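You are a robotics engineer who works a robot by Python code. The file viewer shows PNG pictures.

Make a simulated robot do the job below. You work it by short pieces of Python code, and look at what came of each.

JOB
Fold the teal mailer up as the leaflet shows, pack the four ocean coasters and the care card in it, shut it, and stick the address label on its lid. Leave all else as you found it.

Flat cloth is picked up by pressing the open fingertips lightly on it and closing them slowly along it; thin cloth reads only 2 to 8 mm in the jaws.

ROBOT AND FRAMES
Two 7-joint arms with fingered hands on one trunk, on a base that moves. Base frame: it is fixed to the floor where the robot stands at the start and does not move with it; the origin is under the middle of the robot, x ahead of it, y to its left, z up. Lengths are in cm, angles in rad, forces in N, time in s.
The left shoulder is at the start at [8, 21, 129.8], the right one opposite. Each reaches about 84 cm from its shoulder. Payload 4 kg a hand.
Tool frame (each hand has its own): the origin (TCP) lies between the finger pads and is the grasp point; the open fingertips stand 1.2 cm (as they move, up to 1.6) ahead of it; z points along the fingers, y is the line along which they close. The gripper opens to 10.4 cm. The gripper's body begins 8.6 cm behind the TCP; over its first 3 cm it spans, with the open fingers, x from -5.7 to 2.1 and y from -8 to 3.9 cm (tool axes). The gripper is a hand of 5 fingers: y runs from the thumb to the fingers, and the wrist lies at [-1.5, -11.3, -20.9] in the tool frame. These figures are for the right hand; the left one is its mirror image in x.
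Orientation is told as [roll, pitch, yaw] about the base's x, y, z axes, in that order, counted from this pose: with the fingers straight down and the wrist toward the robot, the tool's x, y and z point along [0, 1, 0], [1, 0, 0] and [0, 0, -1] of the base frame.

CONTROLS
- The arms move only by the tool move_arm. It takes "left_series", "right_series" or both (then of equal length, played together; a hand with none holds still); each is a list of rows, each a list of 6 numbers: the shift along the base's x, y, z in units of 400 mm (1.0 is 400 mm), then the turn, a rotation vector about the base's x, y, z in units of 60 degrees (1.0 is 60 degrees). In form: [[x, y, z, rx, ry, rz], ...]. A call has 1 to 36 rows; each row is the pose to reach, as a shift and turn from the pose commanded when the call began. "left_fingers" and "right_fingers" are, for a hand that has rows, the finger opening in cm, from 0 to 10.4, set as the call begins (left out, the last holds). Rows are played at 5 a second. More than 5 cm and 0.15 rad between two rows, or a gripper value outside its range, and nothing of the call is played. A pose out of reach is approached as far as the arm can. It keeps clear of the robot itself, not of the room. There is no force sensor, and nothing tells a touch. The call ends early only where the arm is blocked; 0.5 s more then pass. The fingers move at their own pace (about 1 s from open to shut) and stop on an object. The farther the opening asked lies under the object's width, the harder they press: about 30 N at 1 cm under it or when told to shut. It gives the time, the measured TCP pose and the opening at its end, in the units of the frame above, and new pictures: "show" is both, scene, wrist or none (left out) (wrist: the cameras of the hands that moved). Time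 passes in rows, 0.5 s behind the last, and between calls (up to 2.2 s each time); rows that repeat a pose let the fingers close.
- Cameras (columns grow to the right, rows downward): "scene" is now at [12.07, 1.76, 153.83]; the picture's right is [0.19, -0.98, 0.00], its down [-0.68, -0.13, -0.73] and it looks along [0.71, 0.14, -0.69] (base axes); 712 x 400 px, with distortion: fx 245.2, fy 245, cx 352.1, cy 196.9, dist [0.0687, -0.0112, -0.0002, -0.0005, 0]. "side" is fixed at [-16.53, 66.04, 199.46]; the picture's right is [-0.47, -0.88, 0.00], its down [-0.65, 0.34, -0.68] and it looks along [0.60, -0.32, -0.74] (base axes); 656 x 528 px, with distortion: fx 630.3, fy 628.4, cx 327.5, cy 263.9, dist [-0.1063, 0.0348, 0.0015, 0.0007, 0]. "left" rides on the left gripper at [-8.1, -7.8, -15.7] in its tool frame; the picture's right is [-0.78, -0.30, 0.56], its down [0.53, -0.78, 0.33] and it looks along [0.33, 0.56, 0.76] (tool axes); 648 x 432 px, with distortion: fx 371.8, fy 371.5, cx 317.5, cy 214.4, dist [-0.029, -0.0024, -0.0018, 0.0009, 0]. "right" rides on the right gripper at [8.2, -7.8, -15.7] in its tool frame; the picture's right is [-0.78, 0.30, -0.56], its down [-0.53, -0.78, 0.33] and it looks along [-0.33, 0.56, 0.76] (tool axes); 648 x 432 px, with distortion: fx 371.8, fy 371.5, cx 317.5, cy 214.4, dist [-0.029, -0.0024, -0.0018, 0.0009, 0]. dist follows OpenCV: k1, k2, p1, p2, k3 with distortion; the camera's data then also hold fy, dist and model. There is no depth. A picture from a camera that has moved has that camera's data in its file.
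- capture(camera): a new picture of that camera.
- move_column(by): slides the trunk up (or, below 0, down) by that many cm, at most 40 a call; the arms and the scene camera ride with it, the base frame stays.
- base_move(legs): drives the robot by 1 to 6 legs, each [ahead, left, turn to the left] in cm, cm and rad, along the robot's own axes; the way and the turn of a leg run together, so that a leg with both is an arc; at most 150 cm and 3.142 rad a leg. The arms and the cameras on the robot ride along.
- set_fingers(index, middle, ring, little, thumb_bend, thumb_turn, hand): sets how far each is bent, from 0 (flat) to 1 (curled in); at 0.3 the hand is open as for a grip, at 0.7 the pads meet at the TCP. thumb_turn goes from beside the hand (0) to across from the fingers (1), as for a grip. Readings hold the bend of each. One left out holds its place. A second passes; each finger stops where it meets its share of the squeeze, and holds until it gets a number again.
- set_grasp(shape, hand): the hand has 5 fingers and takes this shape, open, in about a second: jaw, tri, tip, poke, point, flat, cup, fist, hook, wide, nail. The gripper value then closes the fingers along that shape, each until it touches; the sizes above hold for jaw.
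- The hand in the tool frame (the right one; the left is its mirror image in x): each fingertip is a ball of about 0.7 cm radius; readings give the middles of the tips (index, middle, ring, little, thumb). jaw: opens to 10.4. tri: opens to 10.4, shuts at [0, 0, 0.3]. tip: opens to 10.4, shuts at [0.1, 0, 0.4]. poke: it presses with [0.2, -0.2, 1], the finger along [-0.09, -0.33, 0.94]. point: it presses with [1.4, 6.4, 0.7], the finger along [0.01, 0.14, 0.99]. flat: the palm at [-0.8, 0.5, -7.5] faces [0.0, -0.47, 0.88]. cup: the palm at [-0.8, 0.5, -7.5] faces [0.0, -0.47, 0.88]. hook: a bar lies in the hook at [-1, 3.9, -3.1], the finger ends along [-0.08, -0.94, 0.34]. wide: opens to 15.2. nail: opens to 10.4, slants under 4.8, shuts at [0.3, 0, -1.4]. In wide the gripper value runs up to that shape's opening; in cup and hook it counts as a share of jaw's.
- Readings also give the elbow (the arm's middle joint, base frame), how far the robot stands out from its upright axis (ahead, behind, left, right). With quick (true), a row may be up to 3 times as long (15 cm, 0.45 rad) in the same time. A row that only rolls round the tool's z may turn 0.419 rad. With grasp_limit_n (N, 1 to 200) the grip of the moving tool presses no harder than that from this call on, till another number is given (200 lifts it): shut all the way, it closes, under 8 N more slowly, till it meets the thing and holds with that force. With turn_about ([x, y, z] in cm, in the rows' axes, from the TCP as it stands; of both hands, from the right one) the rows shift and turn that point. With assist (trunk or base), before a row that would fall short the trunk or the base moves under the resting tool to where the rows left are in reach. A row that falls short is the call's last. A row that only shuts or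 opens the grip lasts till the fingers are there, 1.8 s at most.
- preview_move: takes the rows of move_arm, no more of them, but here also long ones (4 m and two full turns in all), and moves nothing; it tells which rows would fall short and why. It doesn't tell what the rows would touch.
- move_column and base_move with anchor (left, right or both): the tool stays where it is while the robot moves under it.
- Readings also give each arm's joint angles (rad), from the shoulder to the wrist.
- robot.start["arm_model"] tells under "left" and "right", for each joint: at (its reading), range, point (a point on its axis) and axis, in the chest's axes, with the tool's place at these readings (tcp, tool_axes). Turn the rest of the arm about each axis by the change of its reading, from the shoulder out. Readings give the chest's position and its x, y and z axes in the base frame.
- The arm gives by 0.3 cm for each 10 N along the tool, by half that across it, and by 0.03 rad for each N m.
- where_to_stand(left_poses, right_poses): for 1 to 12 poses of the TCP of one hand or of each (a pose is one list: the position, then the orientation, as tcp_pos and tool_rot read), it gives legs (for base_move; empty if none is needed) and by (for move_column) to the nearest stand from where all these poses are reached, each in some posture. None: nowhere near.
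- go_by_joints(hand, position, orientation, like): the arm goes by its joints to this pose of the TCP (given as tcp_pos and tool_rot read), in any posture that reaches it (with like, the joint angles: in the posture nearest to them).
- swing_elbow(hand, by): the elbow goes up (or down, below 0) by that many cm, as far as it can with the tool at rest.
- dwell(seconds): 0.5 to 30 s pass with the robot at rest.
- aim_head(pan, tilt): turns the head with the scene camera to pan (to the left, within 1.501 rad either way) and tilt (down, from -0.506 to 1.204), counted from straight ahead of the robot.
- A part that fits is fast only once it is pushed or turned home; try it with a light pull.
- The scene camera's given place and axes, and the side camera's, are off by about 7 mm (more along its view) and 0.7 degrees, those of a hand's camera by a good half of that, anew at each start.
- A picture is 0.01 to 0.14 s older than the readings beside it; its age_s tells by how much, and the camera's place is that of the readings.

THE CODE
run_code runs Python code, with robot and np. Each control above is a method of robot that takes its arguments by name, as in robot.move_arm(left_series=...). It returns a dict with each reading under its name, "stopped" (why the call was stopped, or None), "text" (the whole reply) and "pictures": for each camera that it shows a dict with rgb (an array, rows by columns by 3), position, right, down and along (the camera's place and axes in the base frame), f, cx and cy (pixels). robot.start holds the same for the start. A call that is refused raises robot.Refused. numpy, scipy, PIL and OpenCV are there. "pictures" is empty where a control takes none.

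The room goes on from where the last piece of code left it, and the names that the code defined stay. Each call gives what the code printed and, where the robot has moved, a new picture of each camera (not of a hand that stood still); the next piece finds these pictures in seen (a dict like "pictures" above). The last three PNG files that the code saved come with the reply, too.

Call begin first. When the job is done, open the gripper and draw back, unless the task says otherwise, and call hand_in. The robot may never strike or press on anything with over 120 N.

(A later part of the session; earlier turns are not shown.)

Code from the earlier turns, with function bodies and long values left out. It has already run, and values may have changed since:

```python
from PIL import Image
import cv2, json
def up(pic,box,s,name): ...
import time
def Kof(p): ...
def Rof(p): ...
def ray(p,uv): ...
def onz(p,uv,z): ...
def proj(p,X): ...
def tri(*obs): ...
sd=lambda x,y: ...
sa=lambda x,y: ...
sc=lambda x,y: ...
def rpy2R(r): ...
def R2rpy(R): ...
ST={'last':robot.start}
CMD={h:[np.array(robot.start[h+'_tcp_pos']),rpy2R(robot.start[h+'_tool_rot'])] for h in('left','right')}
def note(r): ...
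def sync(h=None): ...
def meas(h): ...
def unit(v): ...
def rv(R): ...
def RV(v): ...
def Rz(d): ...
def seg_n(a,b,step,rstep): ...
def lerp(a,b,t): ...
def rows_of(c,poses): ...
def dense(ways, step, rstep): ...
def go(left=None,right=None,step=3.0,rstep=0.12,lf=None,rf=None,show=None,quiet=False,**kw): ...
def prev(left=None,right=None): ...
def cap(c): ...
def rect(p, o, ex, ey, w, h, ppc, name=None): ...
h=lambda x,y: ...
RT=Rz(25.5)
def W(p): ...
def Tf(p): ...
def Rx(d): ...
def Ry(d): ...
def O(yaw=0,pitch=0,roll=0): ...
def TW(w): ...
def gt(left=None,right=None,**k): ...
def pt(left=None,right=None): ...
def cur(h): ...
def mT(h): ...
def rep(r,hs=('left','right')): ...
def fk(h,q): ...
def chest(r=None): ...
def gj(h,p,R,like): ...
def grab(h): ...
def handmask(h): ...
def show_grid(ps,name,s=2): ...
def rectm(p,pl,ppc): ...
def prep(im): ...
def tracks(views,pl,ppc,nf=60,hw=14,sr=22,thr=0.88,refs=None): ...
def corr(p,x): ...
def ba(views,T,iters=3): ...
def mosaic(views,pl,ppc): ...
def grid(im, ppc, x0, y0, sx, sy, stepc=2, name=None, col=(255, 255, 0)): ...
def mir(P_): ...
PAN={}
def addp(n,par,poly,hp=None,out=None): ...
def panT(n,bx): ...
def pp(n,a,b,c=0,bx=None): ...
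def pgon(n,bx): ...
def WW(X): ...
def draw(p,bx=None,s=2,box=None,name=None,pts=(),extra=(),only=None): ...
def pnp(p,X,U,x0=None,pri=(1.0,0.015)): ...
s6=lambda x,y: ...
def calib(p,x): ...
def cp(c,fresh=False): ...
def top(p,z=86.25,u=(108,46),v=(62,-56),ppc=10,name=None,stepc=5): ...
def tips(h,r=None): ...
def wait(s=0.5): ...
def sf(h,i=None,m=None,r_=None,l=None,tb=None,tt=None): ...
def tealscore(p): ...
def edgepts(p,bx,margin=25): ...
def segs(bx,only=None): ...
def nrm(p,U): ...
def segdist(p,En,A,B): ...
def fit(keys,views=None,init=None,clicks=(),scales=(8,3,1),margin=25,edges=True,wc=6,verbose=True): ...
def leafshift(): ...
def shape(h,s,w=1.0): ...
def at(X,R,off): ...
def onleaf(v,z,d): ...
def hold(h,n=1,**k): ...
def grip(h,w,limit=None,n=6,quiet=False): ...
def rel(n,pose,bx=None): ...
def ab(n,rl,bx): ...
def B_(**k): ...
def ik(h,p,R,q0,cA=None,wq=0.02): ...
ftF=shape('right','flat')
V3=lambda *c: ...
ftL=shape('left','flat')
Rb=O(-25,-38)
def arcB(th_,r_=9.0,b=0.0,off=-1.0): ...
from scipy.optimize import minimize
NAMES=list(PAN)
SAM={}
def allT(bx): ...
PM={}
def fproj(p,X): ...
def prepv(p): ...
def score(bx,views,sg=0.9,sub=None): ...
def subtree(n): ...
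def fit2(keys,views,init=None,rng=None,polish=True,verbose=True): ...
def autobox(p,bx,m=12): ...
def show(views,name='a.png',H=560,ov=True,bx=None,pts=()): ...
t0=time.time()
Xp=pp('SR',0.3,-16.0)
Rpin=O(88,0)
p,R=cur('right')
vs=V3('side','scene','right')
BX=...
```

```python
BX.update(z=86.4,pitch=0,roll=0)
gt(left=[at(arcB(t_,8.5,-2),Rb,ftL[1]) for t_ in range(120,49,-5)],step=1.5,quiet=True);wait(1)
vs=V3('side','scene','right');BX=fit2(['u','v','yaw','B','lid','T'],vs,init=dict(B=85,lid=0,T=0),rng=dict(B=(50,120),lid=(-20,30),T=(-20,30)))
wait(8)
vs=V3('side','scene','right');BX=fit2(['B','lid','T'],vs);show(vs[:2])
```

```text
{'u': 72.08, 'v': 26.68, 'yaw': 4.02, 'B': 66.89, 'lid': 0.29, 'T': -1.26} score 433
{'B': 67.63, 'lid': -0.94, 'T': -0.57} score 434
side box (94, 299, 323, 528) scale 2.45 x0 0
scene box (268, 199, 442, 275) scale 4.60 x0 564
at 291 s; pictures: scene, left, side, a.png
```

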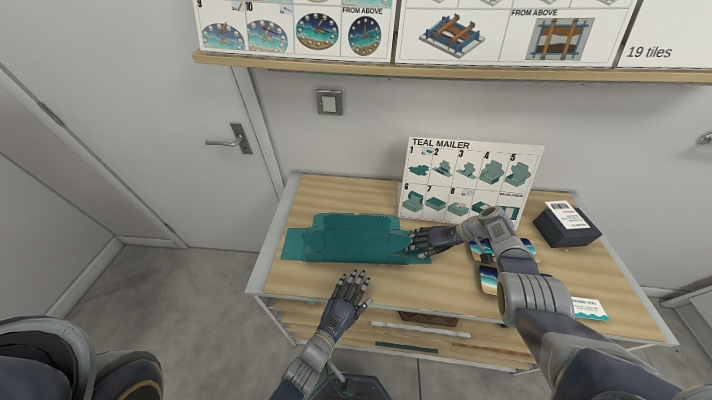

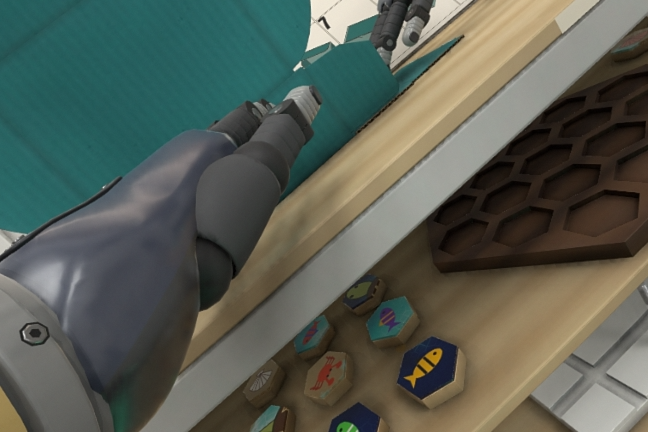

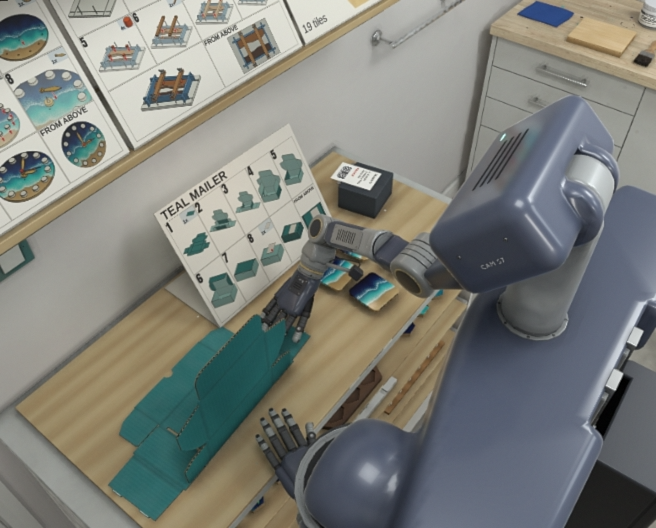

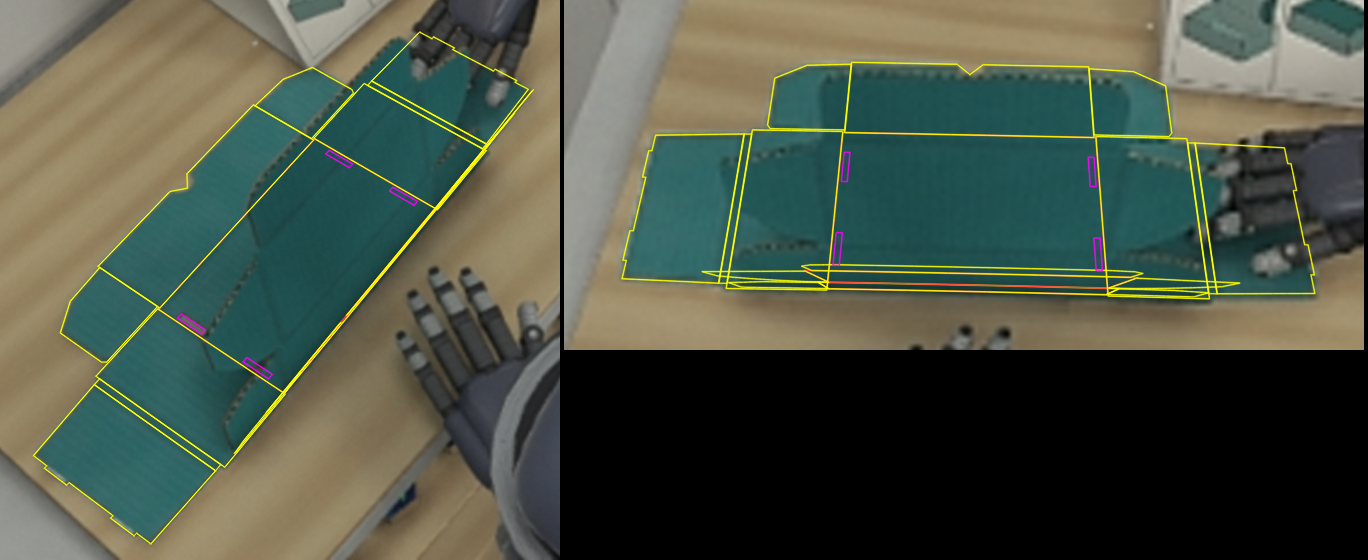

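```python
def score(bx,views,sg=0.9,sub=None):
    T=allT(bx);sub=sub or NAMES
    X=np.vstack([SAM[n][0]@T[n][0].T+T[n][1] for n in sub]);Tn=np.vstack([SAM[n][1]@T[n][0].T for n in sub]);In=np.vstack([SAM[n][3]@T[n][0].T for n in sub]);w=np.concatenate([SAM[n][2] for n in sub]);tot=0
    Nn=np.cross(Tn,In)
    for p in views:
        vis=np.ones(len(X),bool);D=p['posT']-X;L=np.linalg.norm(D,axis=1)
        for n in NAMES:
            R,t=T[n];xl=(X-t)@R;dl=D@R;s=-xl[:,2]/(dl[:,2]+1e-9);hit=(s*L>0.6)&(s<1)&(np.abs(xl[:,2])>0.2)
            if hit.any():
                Q=((xl[hit,:2]+s[hit,None]*dl[hit,:2]+[35,30])*10).clip(0,599).astype(int);idx=np.where(hit)[0];vis[idx[PM[n][Q[:,1],Q[:,0]]]]=False
        U=fproj(p,X);d=fproj(p,X+.2*Tn)-U;ln=np.linalg.norm(d,axis=1)+1e-9;nx,ny=-d[:,1]/ln,d[:,0]/ln;Ui=fproj(p,X+.7*In).astype('f4');U=U.astype('f4')
        J=cv2.remap(p['J'][sg],U[None,:,0],U[None,:,1],cv2.INTER_LINEAR)[0];te=cv2.remap(p['teal'],Ui[None,:,0],Ui[None,:,1],cv2.INTER_LINEAR)[0]
        en=J[:,0]*nx*nx+2*J[:,1]*nx*ny+J[:,2]*ny*ny;et=J[:,0]+J[:,2]-en
        e=np.sqrt(np.maximum(en-0.5*et,0));e=e/(e+0.03)
        fo=np.clip(np.abs((Nn*D).sum(1))/L/0.3,0.2,1)
        tot+=(w*vis*fo*e*(0.15+0.85*te)*np.minimum(1,ln/0.2/(0.6*p['f']/L))).sum()
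    return tot
BX=fit2(['u','v','yaw','B','lid','T'],vs,init=dict(B=85,lid=0,T=0),rng=dict(B=(50,120),lid=(-20,30),T=(-20,30)));show(vs[:2])
```

```text
{'u': 72.03, 'v': 26.72, 'yaw': 3.74, 'B': 87.5, 'lid': 2.32, 'T': 1.36} score 488
side box (94, 299, 321, 528) scale 2.45 x0 0
scene box (267, 199, 442, 275) scale 4.57 x0 559
at 291 s; pictures: a.png
```

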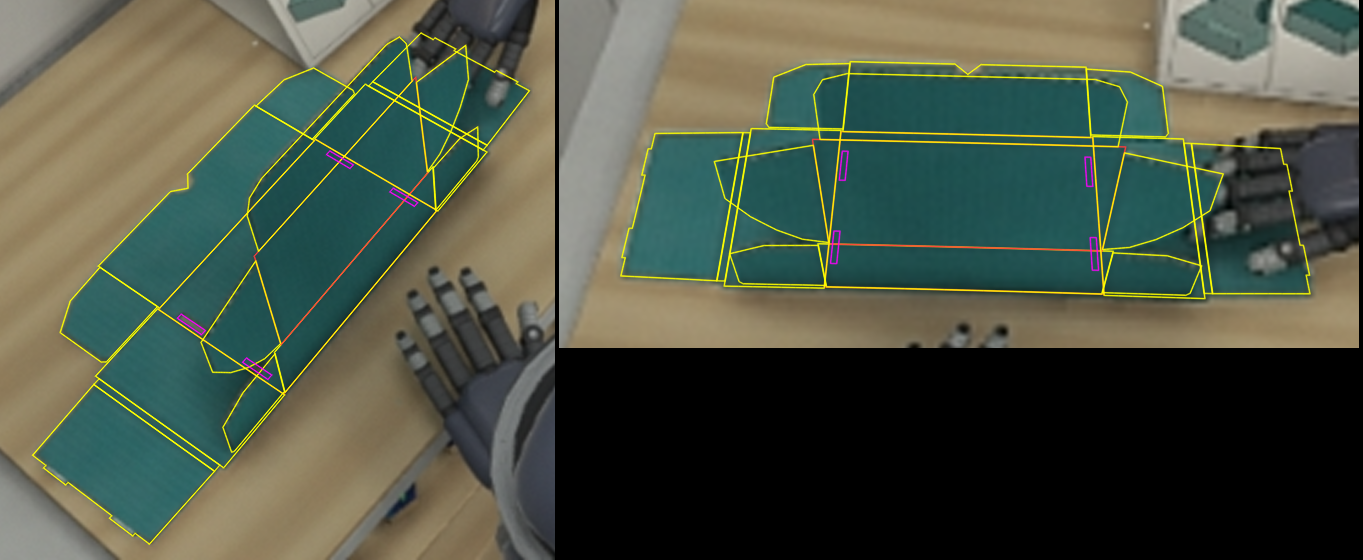

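```python
p,R=cur('right');gt(right=[(p+[0,0,4],None),([64,-8,102],O(40,0))],quiet=True)
p,R=cur('left');gt(left=[(p+[-8,10,2],None),([40,50,100],O(-20,-30)),([50,50,116],O(-10,-10))])
r=note(robot.move_column(by=7));sync();print(r['trunk travel left (down, up)'])
ftJ=shape('left','jaw')
vs=V3('side','scene');BX=fit2(['u','v','yaw','B','lid','T'],vs)
G=pp('T',-31.4,-1.0,-0.1);print(G)
gj('left',G+[0,0,9],O(BX['yaw'],0),[-0.3,0.6,0.0,1.9,0.0,-1.9,0.2])
pt(left=[(G,O(4)),([62,36,112],O(-45)),([66,40,112],O(-90))])
```

```text
left tcpT [ 47.23  50.   111.76] err [-2.77 -0.   -4.24] rerr° [-1.3 -5.1 -2.6] w 9.62 q [-0.34 -0.81  0.95  2.52 -2.09  1.06  2.69] elbT [  4.  51. 118.]
[-82.3, 1.7]
{'u': 70.88, 'v': 25.1, 'yaw': 6.96, 'B': 87.77, 'lid': 0.58, 'T': 1.3} score 431
[ 63.58  23.2  111.09]
  left tcpT [ 63.73  23.21 120.14] err [0.15 0.01 0.05] rerr° [ 0.1 -0.   0.1] w 10.16 q [-0.61  0.57 -0.1   1.79 -0.43 -1.87  0.6 ] elbT [ 37.  37. 118.]
every row is in reach
left fingertips at the last pose, as now bent (base frame): [[44.3, 58.9, 111.7], [45.9, 59.7, 111.6], [47.5, 60.3, 112.0], [48.7, 61.2, 113.9], [39.8, 69.9, 111.8]]
at 306 s; pictures: scene, right, left, side
```

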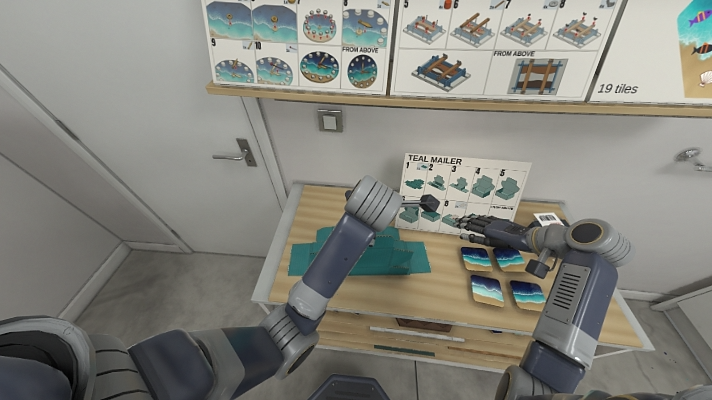

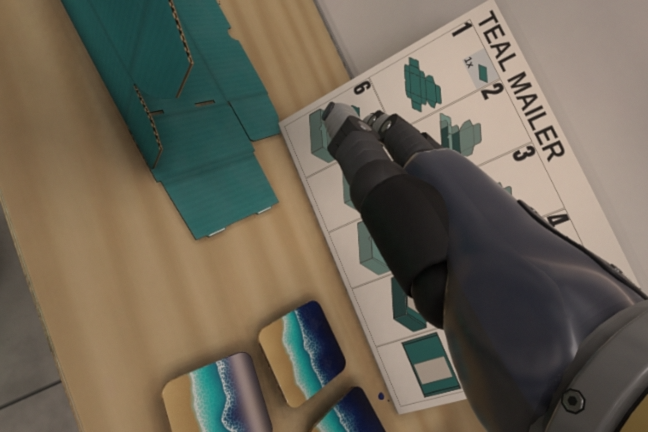

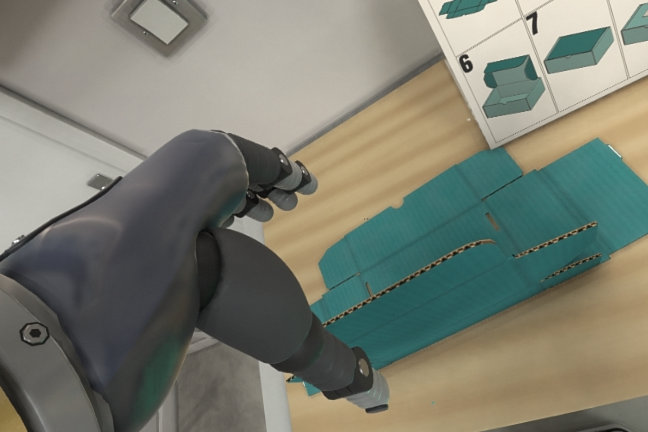

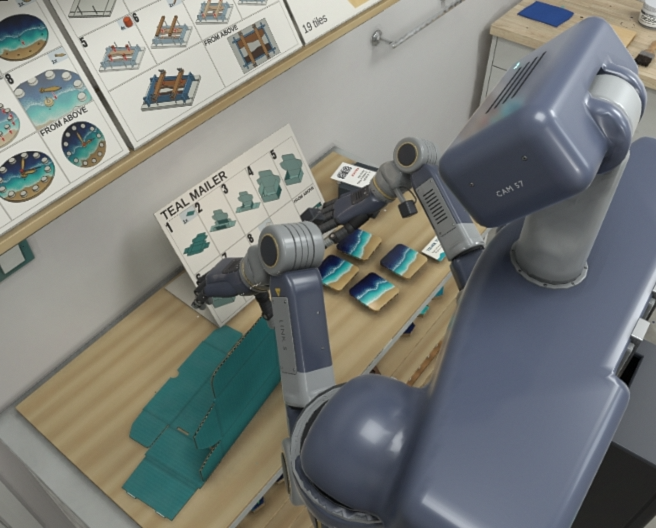

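```python
_go=go
def go(left=None,right=None,tol=2.0,**k):
    r=_go(left=left,right=right,**k)
    head=r['text'].split('time_s')[0].strip()
    if head: print('NOTE:',head)
    for h,w in(('left',left),('right',right)):
        if w is not None and np.linalg.norm(meas(h)[0]-CMD[h][0])>tol:
            rep(r,[h]);sync(h);raise RuntimeError('fell short '+h)
    return r
vs=V3('side','scene','left','right');BX=fit2(['u','v','yaw','B','lid','T','wR','eBR'],vs)
G=pp('T',-31.4,-1.0,-0.1);print(G)
gt(left=[(G+[0,0,5],O(BX['yaw']))],lf=5.0,quiet=True);gt(left=[(G,O(BX['yaw']))],step=1.5,quiet=True)
grip('left',0,20);print(tips('left'))
```

```text
{'u': 70.88, 'v': 25.27, 'yaw': 6.84, 'B': 87.6, 'lid': 1.09, 'T': 0.48, 'wR': 1.08, 'eBR': -0.34} score 613
[ 63.59  23.39 111.09]
  left tcpT [ 63.72  23.33 111.14] err [ 0.13 -0.06  0.05] rerr° [ 0.1 -0.   0.2] w 0.01 q [-0.6   0.37 -0.11  1.71 -0.42 -1.6   0.71] elbT [ 33.  40. 116.]
[[ 64.26  22.59 110.75]
 [ 63.97  24.43 110.9 ]
 [ 63.75  26.04 111.11]
 [ 63.39  27.51 112.48]
 [ 62.95  23.06 111.  ]]
at 312 s; pictures: scene, left, side
```

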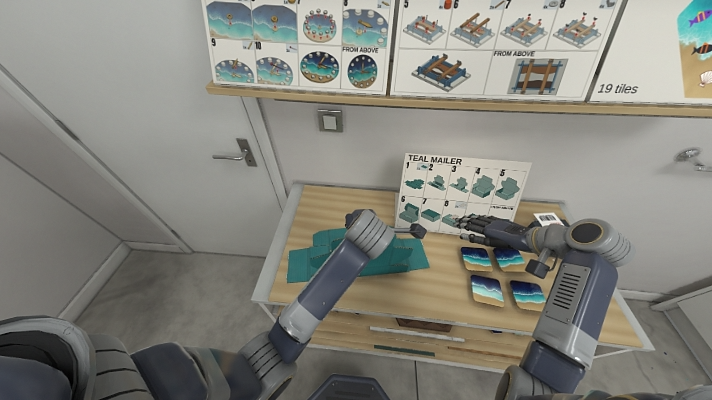

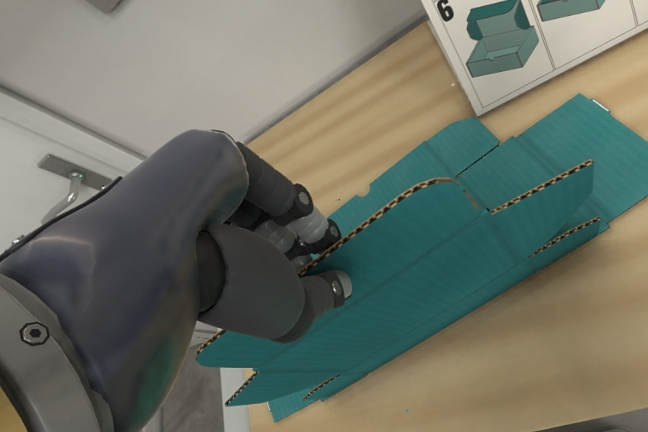

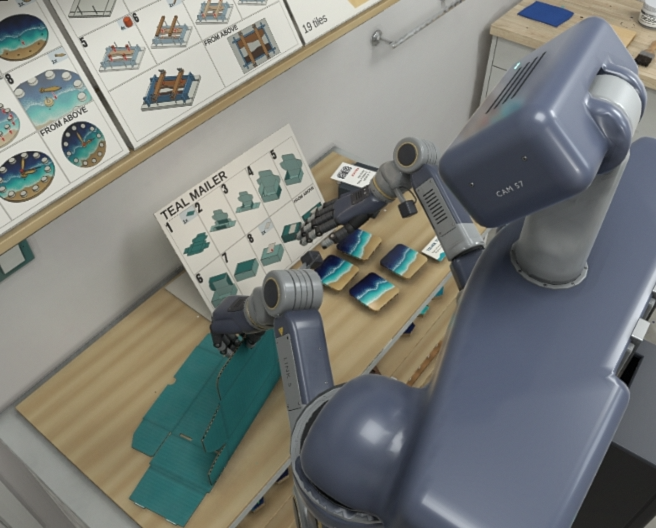

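```python
GR=rel('base',cur('left'))
def viaB(u,v,yaw,dz=1.0): return ab('base',GR,B_(u=u,v=v,yaw=yaw,z=86.4+dz))
gt(left=[viaB(BX['u'],BX['v'],BX['yaw']),viaB(66,29,0)],step=1.0,quiet=True)
gt(left=[viaB(65,31,y) for y in range(-10,-46,-5)],step=1.2,rstep=0.06)
vs=V3('side','scene','right');BX=fit2(['u','v','yaw','z','pitch','B','lid','T'],vs,init=dict(u=65,v=31,yaw=-45,z=87),rng=dict(yaw=(-55,-25),u=(60,70),v=(26,36)));show(vs[:2])
```

```text
left tcpT [ 58.91  35.63 112.01] err [-0.11  0.06 -0.08] rerr° [-0.1 -0.1 -0.1] w 0.01 q [-0.19  0.14  0.18  2.02  0.42 -1.66 -0.65] elbT [ 28.  44. 115.]
{'u': 65.23, 'v': 32.03, 'yaw': -40.03, 'z': 86.61, 'pitch': 0.61, 'B': 94.78, 'lid': -6.5, 'T': 4.12} score 370
side box (80, 360, 366, 508) scale 2.80 x0 0
scene box (270, 206, 418, 355) scale 3.76 x0 804
at 319 s; pictures: scene, left, side, a.png
```

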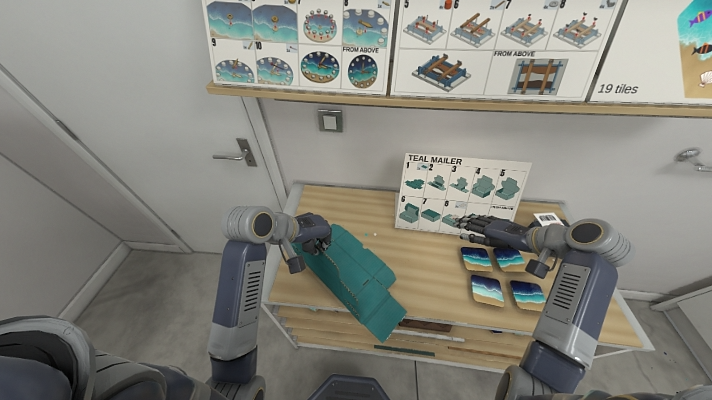

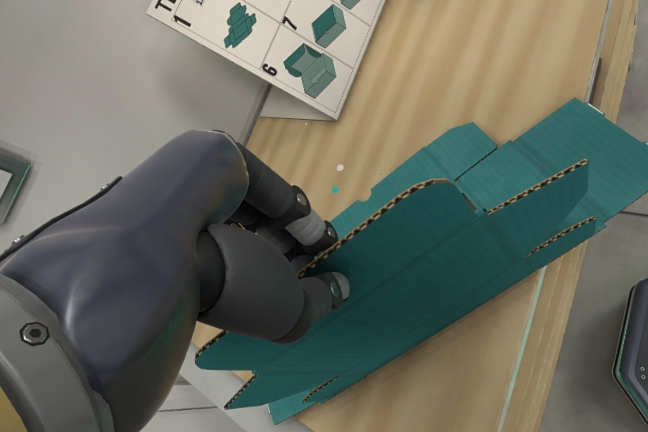

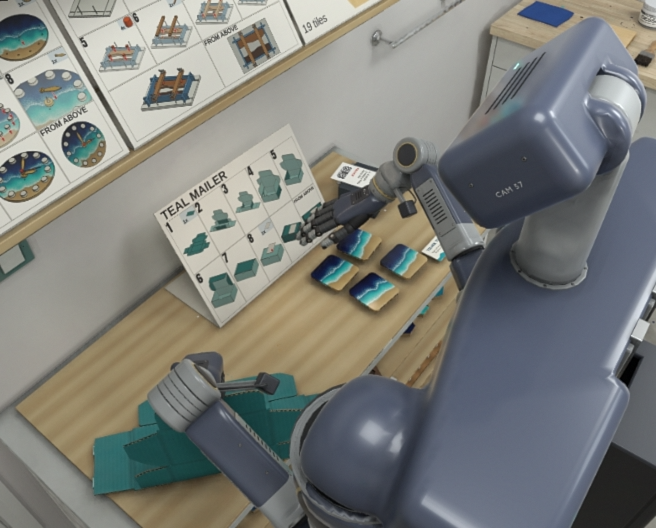

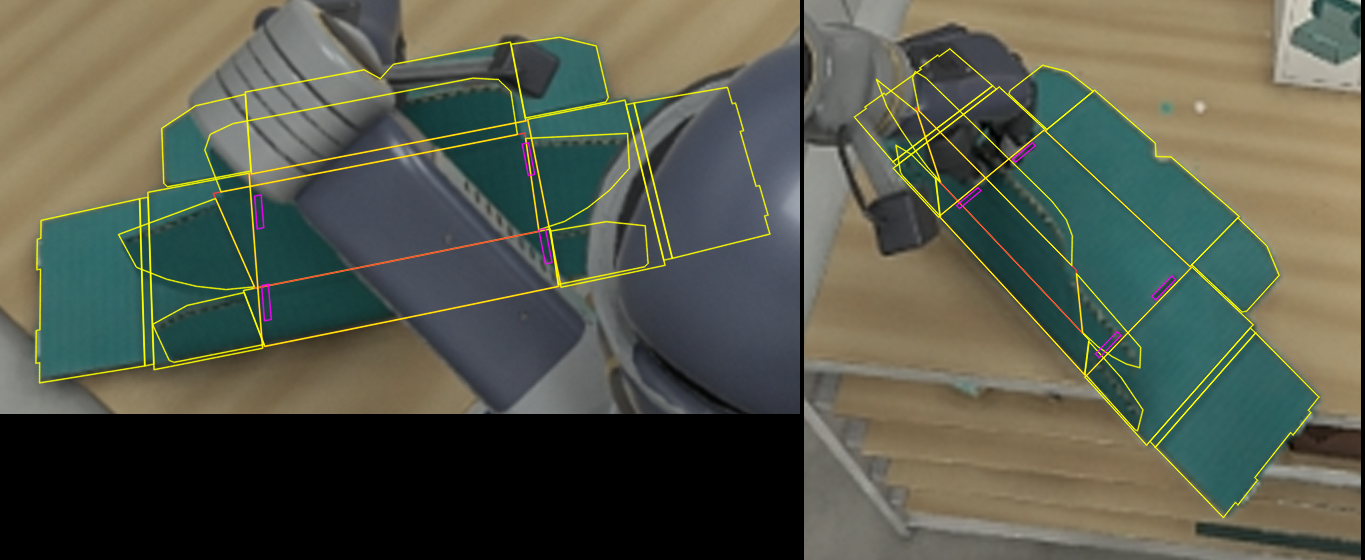

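```python
gt(left=[viaB(65+3*(i+1)/12,31-1*(i+1)/12,y) for i,y in enumerate(range(-50,-106,-5))],step=1.2,rstep=0.06)
gt(left=[viaB(68,30,-105,0.1)],step=.5,quiet=True)
grip('left',6,n=4,quiet=True)
p,R=cur('left');gt(left=[(p+[0,0,6],None),([56,56,120],O(-50))],step=2)
vs=V3('side','scene','right','left');BX=fit2(['u','v','yaw','B','lid','T'],vs,init=dict(u=68,v=30,yaw=-100,z=86.4,pitch=0,B=88,lid=0,T=0),rng=dict(yaw=(-115,-85),u=(62,74),v=(24,36)));show(vs[:2])
```

```text
left tcpT [ 68.92  37.23 112.1 ] err [ 0.02  0.01 -0.07] rerr° [0.3 0.  0. ] w 0.01 q [ 0.05  0.77 -0.    1.12  0.67 -2.01 -1.62] elbT [ 45.  46. 122.]
  left tcpT [ 56.12  55.96 120.05] err [ 0.12 -0.04  0.05] rerr° [-0.  -0.1  0.1] w 5.86 q [ 1.13  0.56 -0.54  1.9   1.08 -2.01 -0.84] elbT [ 31.  59. 119.]
{'u': 69.2, 'v': 30.19, 'yaw': -97.91, 'B': 90.52, 'lid': -1.11, 'T': 0.34} score 686
side box (107, 323, 336, 528) scale 2.73 x0 0
scene box (292, 181, 398, 354) scale 3.24 x0 629
at 331 s; pictures: scene, left, side, a.png
```

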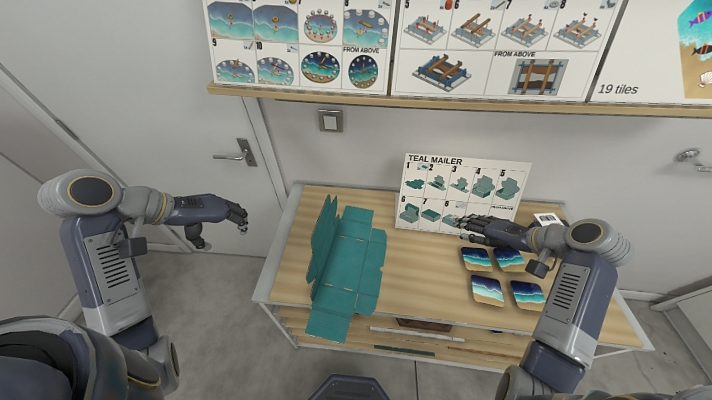

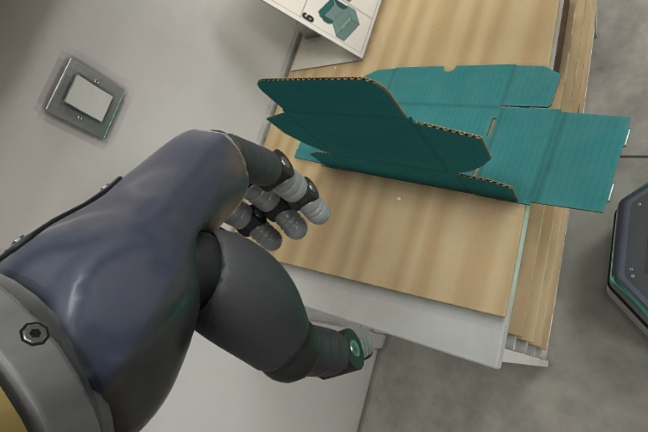

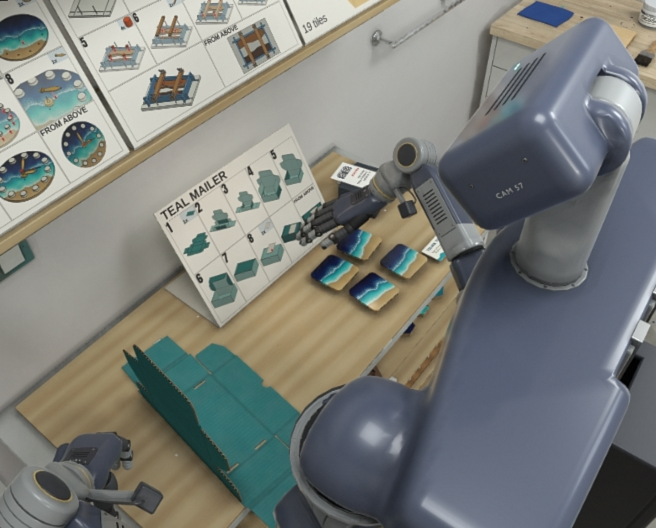

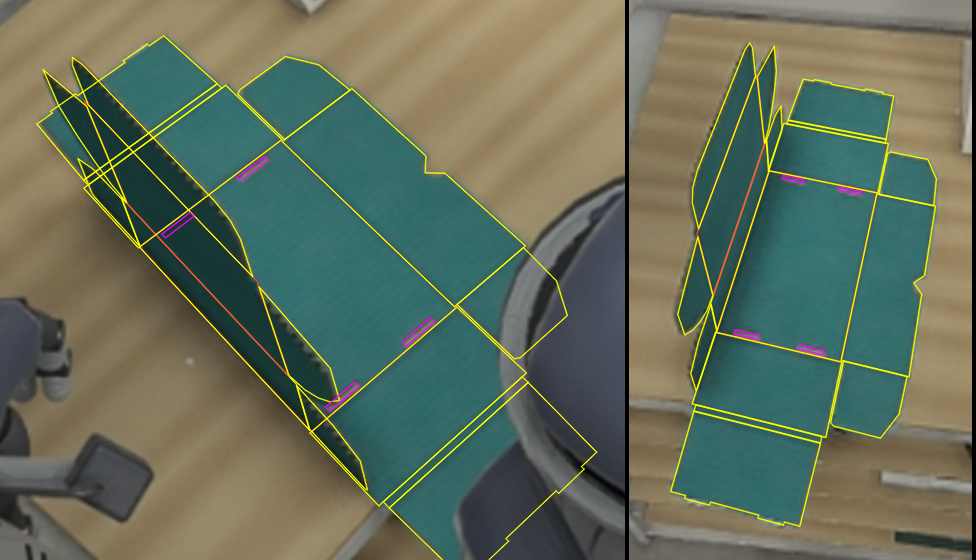

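```python
ftJR=shape('right','jaw')
G=pp('T',-31.4,0.5,-0.1);yw=BX['yaw']+180;print(G,yw)
gt(right=[([66,4,120],O(50)),(G+[0,-8,9],O(yw)),(G+[0,0,7],O(yw))])
gt(right=[(G+[0,0,4],O(yw))],rf=5.0,quiet=True);gt(right=[(G,O(yw))],step=1.5,quiet=True)
grip('right',0,20);print(tips('right'))
GR=rel('base',cur('right'))
gt(right=[viaB(BX['u'],BX['v'],BX['yaw'])],step=1.0,quiet=True)
ys=np.linspace(-102,-187,18);us=np.interp(ys[::-1],[-187,-150,-125,-102],[61.5,62,65,68])[::-1];vs_=np.interp(ys[::-1],[-187,-150,-102],[27.5,30,30])[::-1]
gt(right=[viaB(u_,v_,y) for u_,v_,y in zip(us,vs_,ys)],step=1.2,rstep=0.06)
vs=V3('side','scene','right','left');BX=fit2(['u','v','yaw','z','pitch','B','lid','T'],vs,init=dict(u=61.5,v=27.5,yaw=-181,z=86.6),rng=dict(yaw=(-195,-170),u=(56,66),v=(22,33)));show(vs[:2]);leafshift()
```

```text
[ 70.64  36.94 111.1 ] 82.09
  right tcpT [ 70.75  37.03 118.13] err [0.11 0.08 0.03] rerr° [-0.5 -0.1 -0. ] w 9.92 q [-0.2   1.   -0.53  1.04  0.89 -1.43 -0.69] elbT [ 50.   7. 127.]
  right tcpT [ 70.72  37.01 111.02] err [ 0.08  0.06 -0.08] rerr° [-0.4 -0.  -0.2] w 0.0 q [-0.21  0.89 -0.55  0.96  0.87 -1.29 -0.79] elbT [ 48.   7. 124.]
[[ 70.    37.44 110.7 ]
 [ 71.81  37.21 110.8 ]
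 [ 73.52  36.8  111.  ]
 [ 74.96  36.64 112.24]
 [ 70.59  36.06 110.81]]
  right tcpT [ 68.26  26.09 112.06] err [-0.01 -0.07 -0.04] rerr° [-0.4 -0.1  0.1] w 0.0 q [-0.26  0.55 -0.53  1.55 -0.23 -1.61  0.84] elbT [ 40.   6. 118.]
{'u': 60.31, 'v': 28.17, 'yaw': -191.43, 'z': 87.19, 'pitch': 1.03, 'B': 86.8, 'lid': -1.52, 'T': 0.5} score 644
side box (114, 297, 380, 528) scale 2.42 x0 0
scene box (259, 201, 437, 354) scale 3.66 x0 649
leaflet shift [(0.0, 0.1), None, (0.2, -0.3), (0.1, -0.1), (0.1, -0.2)]
at 351 s; pictures: scene, right, side, a.png
```

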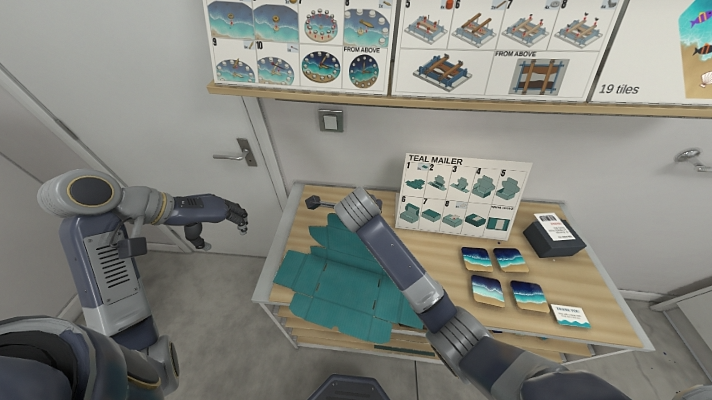

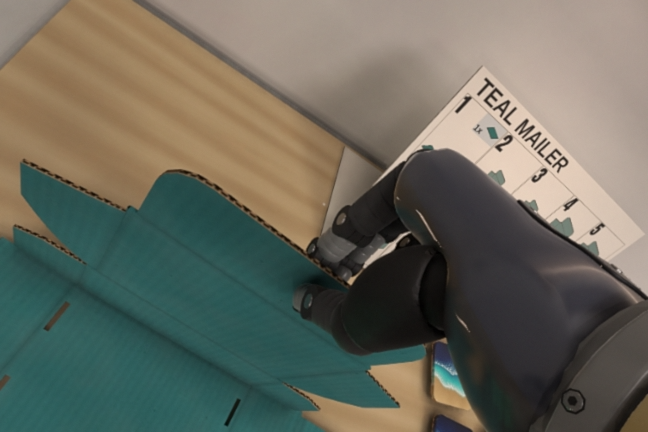

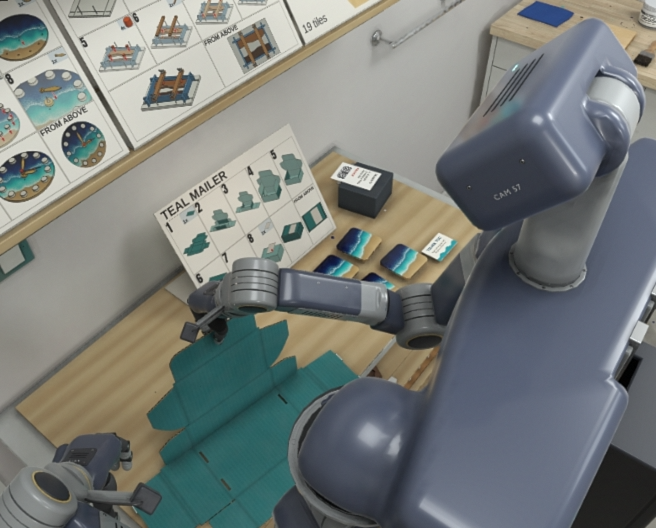

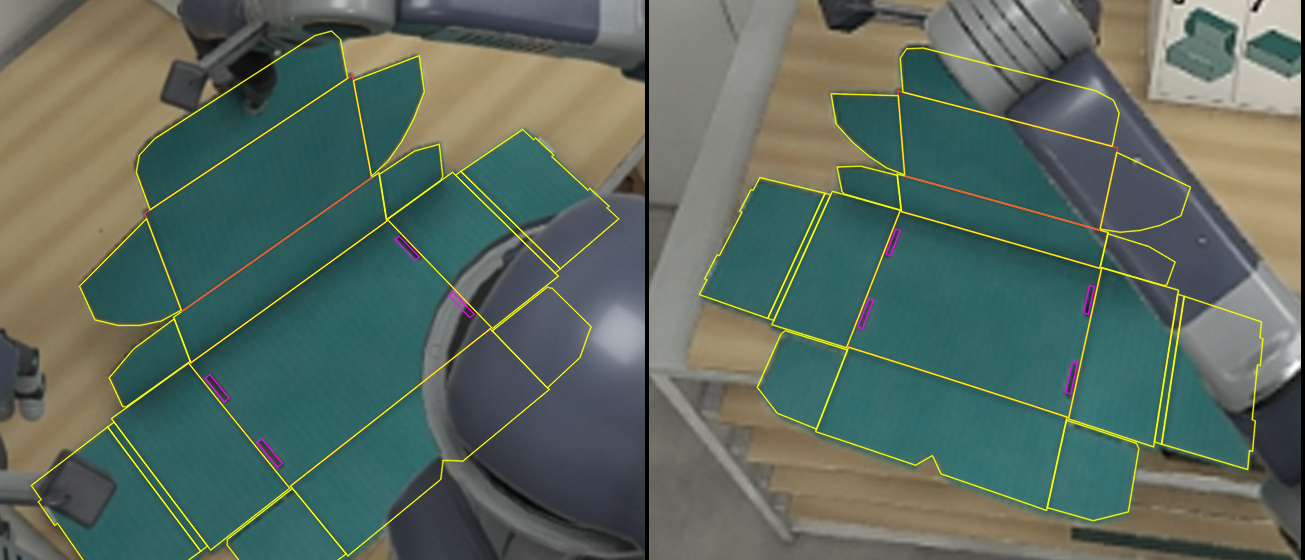

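```python
BX['pitch']=0;BX['z']=87.3
GR=rel('base',cur('right'))
gt(right=[viaB(61.5,28,-186),viaB(62.5,28,-180),viaB(62.5,28,-180,0.1)],step=0.7,rstep=0.04,quiet=True)
grip('right',6,n=4,quiet=True)
p,R=cur('right');gt(right=[(p+[0,0,6],None),([56,4,118],O(20))],step=2,quiet=True)
gt(left=[([56,58,112],O(-20,-10))],quiet=True)
r=note(robot.base_move(legs=[[-8,3,-0.008]]));sync();print(Tf(r['chest position']),r['robot x, y, heading'])
r=note(robot.move_column(by=-11));sync()
note(robot.aim_head(pan=0.0,tilt=0.85))
vs=V3('side','scene','right','left');BX=fit2(['u','v','yaw','B','lid','T','F'],vs,init=dict(u=62.5,v=28,yaw=-180,z=86.4),rng=dict(yaw=(-190,-170),u=(58,67),v=(24,32)));show(vs[:2])
print(cur('left')[0],cur('right')[0])
```

```text
[  9.44  27.35 144.89] [-2.59, 28.67, 0.443]
{'u': 62.84, 'v': 28.31, 'yaw': -181.44, 'B': 89.14, 'lid': -1.44, 'T': 1.34, 'F': -0.65} score 683
side box (114, 296, 358, 528) scale 2.41 x0 0
scene box (251, 155, 433, 294) scale 4.03 x0 593
[ 48.14  60.75 101.09] [ 47.89   6.68 107.  ]
at 366 s; pictures: scene, right, left, side, a.png
```

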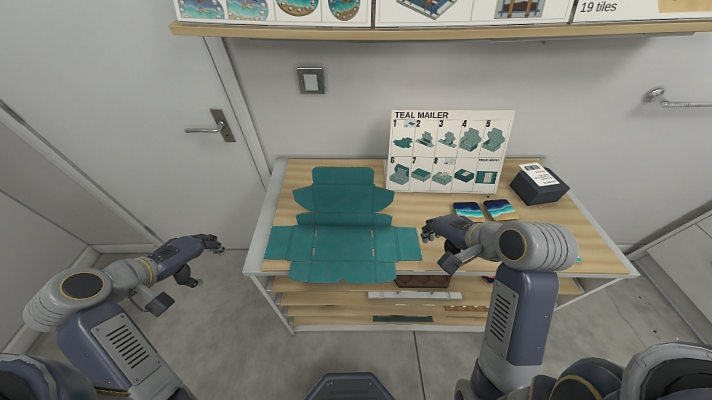

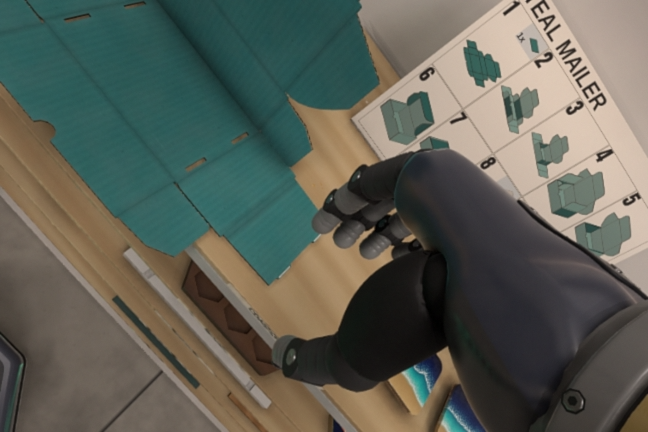

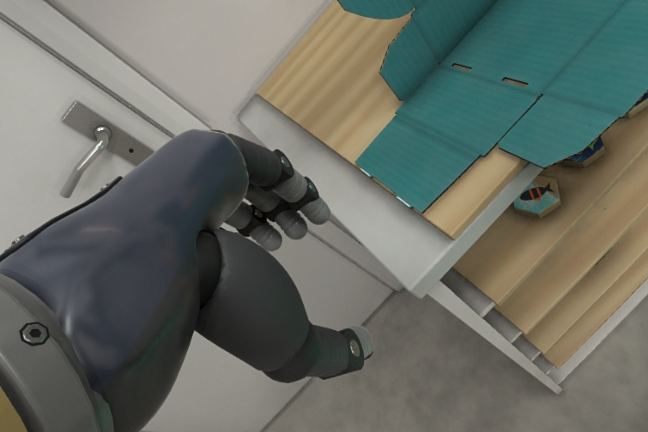

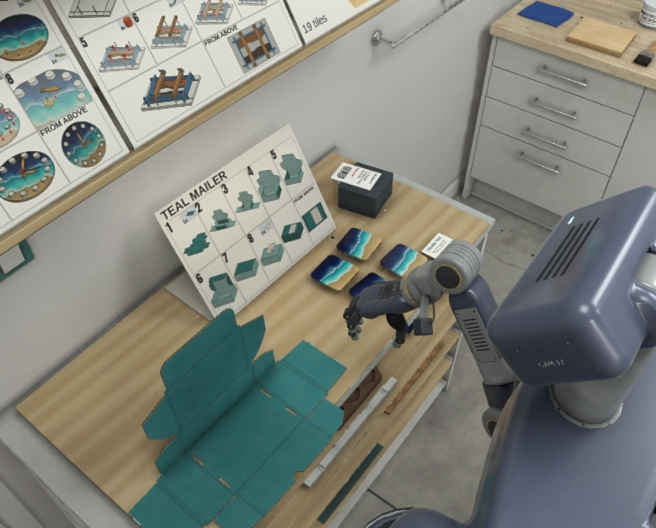

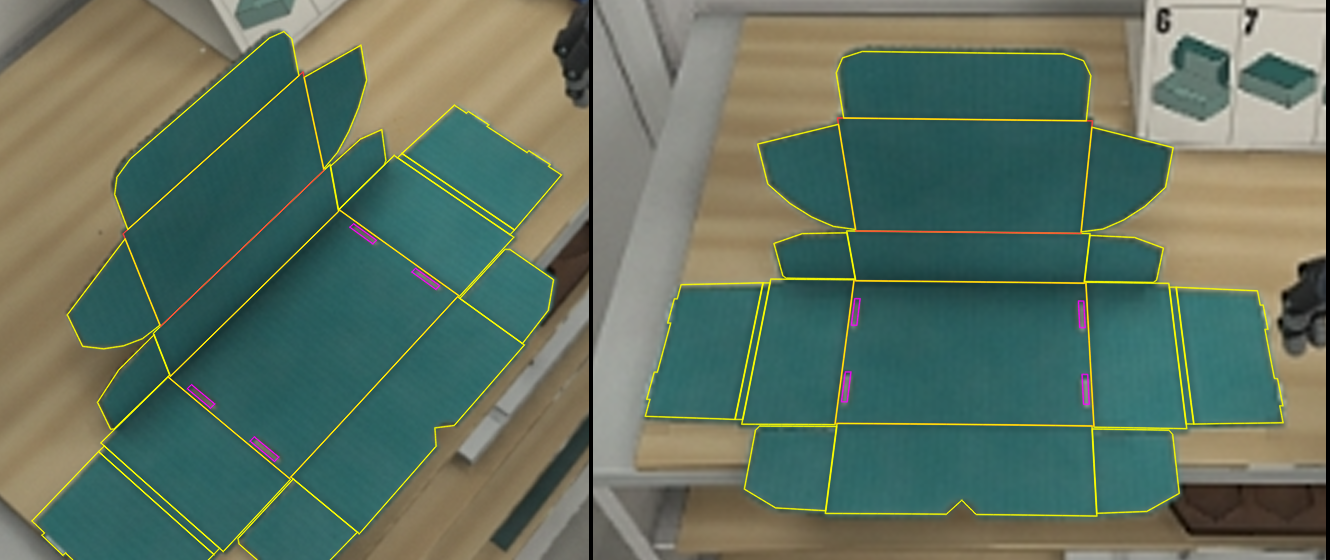

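```python
sw=lambda n:n if n is None or n[-1] not in 'LR' else n[:-1]+{'L':'R','R':'L'}[n[-1]]
PAN={sw(n):{**v,'par':sw(v['par'])} for n,v in PAN.items()};SAM={sw(n):v for n,v in SAM.items()};PM={sw(n):v for n,v in PM.items()};NAMES=list(PAN)
BX={sw(k):v for k,v in BX.items()};BX.update(wL=0,eBL=0,wR=0,eBR=0,F=0);print(pp('SR',0,15),BX)
shape('left','flat',0.5);shape('right','flat',0.5);ftL=np.array(ST['last']['left_fingertips']);ftF=np.array(ST['last']['right_fingertips']);print(ftL[1],ftF[1])
ftL[1]=[1.0,10.65,-1.93];ftF[1]=[-1.05,10.63,-1.94]
Rpin=O(82,0);Xp=pp('base',0.3,1.0)
Rb=O(-15,-38)
def arcF(th_,r_=5.6,b=2.5,off=-0.9): return pp('F',6.7+r_,b,off,B_(F=th_))
gt(right=[at(Xp+[-4,-14,16],O(60),ftF[1]),at(Xp+[0,-3,8],Rpin,ftF[1]),at(Xp+[0,0,2],Rpin,ftF[1])])
gt(right=[at(Xp+[0,0,-0.8],Rpin,ftF[1])],step=.5);print(tips('right'))
gj('left',at(arcF(-15)+[-8,18,4],Rb,ftL[1])[0],Rb,[-0.1,-0.4,-0.1,1.3,-0.2,0.5,0.1])
```

```text
[62.46 13.31 86.4 ] {'u': 62.84, 'v': 28.31, 'yaw': -181.44, 'z': 86.4, 'T': 1.34, 'B': 89.14, 'lid': -1.44, 'pitch': 0, 'roll': 0, 'wL': 0, 'eBL': 0, 'F': 0, 'wR': 0, 'eBR': 0}
[ 1.06 10.56 -1.91] [-1.09 10.56 -1.92]
  right tcpT [59.97 16.99 86.46] err [-0.03  0.05 -0.  ] rerr° [ 0.   0.2 -0.2] w 9.64 q [ 0.22  0.5  -0.35  1.06  0.8  -1.41 -1.41] elbT [ 30.   3. 107.]
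  right tcpT [59.99 16.87 84.12] err [-0.01 -0.07  0.46] rerr° [ 2.1 -0.6  0. ] w 9.64 q [ 0.22  0.49 -0.34  0.98  0.84 -1.35 -1.5 ] elbT [ 30.   3. 106.]
[[60.09 26.58 87.01]
 [62.5  27.52 86.9 ]
 [64.57 26.04 87.05]
 [66.42 23.39 87.99]
 [56.71 22.83 89.04]]
  left tcpT [35.74 45.03 80.03] err [0.05 0.02 0.03] rerr° [ 0.2 -0.  -0.1] w 0.0 q [-0.04 -0.73  0.14  1.34 -0.5   0.77  0.38] elbT [ -4.  49. 113.]
at 378 s; pictures: scene, right, left, side
```

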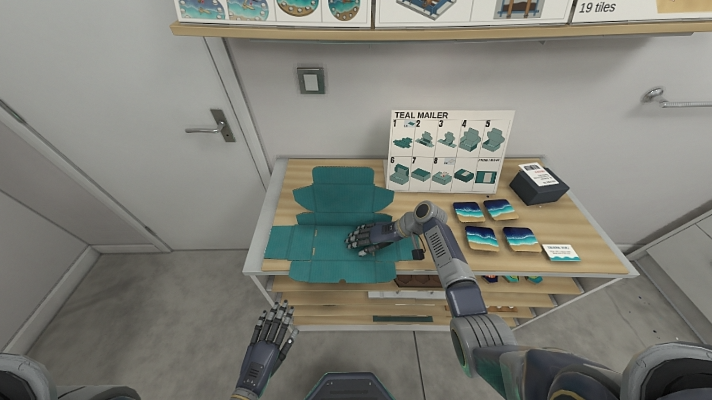

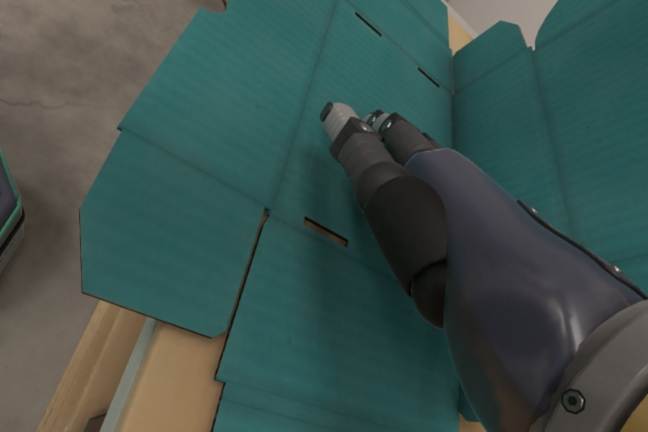

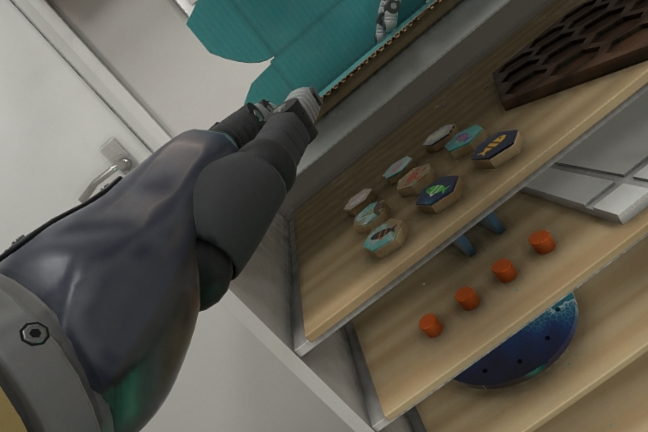

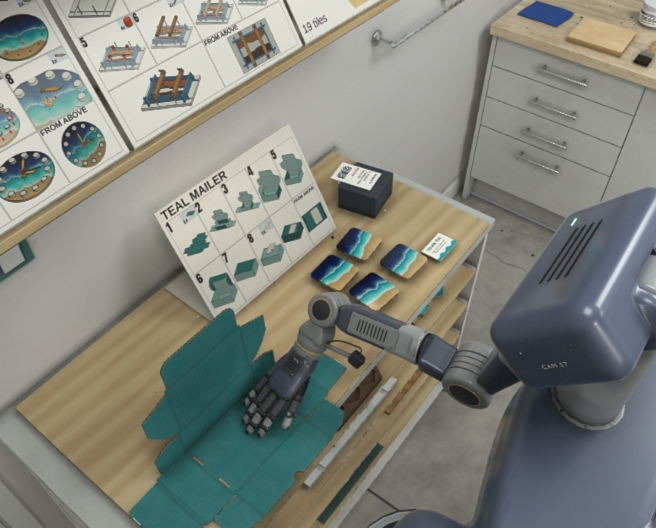

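```python
gt(left=[at(arcF(-18)+[-6,6,0],Rb,ftL[1]),at(arcF(-18),Rb,ftL[1])],step=2,quiet=True)
gt(left=[at(arcF(t_),Rb,ftL[1]) for t_ in range(-10,71,8)],step=1.0)
vs=V3('side','scene','right','left');BX=fit2(['u','v','yaw','z','pitch','F'],vs,init=dict(F=68),rng=dict(F=(40,90)));show(vs[:2])
```

```text
left tcpT [46.22 26.84 83.39] err [ 0.11 -0.11  0.11] rerr° [ 0.3 -0.2 -0.2] w 0.0 q [ 0.52 -0.59 -0.62  1.36 -0.37  0.4  -0.05] elbT [  1.  41. 110.]
{'u': 63.22, 'v': 28.15, 'yaw': -179.78, 'z': 86.27, 'pitch': -0.07, 'F': 86.56} score 537
side box (116, 295, 354, 528) scale 2.40 x0 0
scene box (252, 154, 433, 271) scale 4.42 x0 576
at 384 s; pictures: scene, left, side, a.png
```

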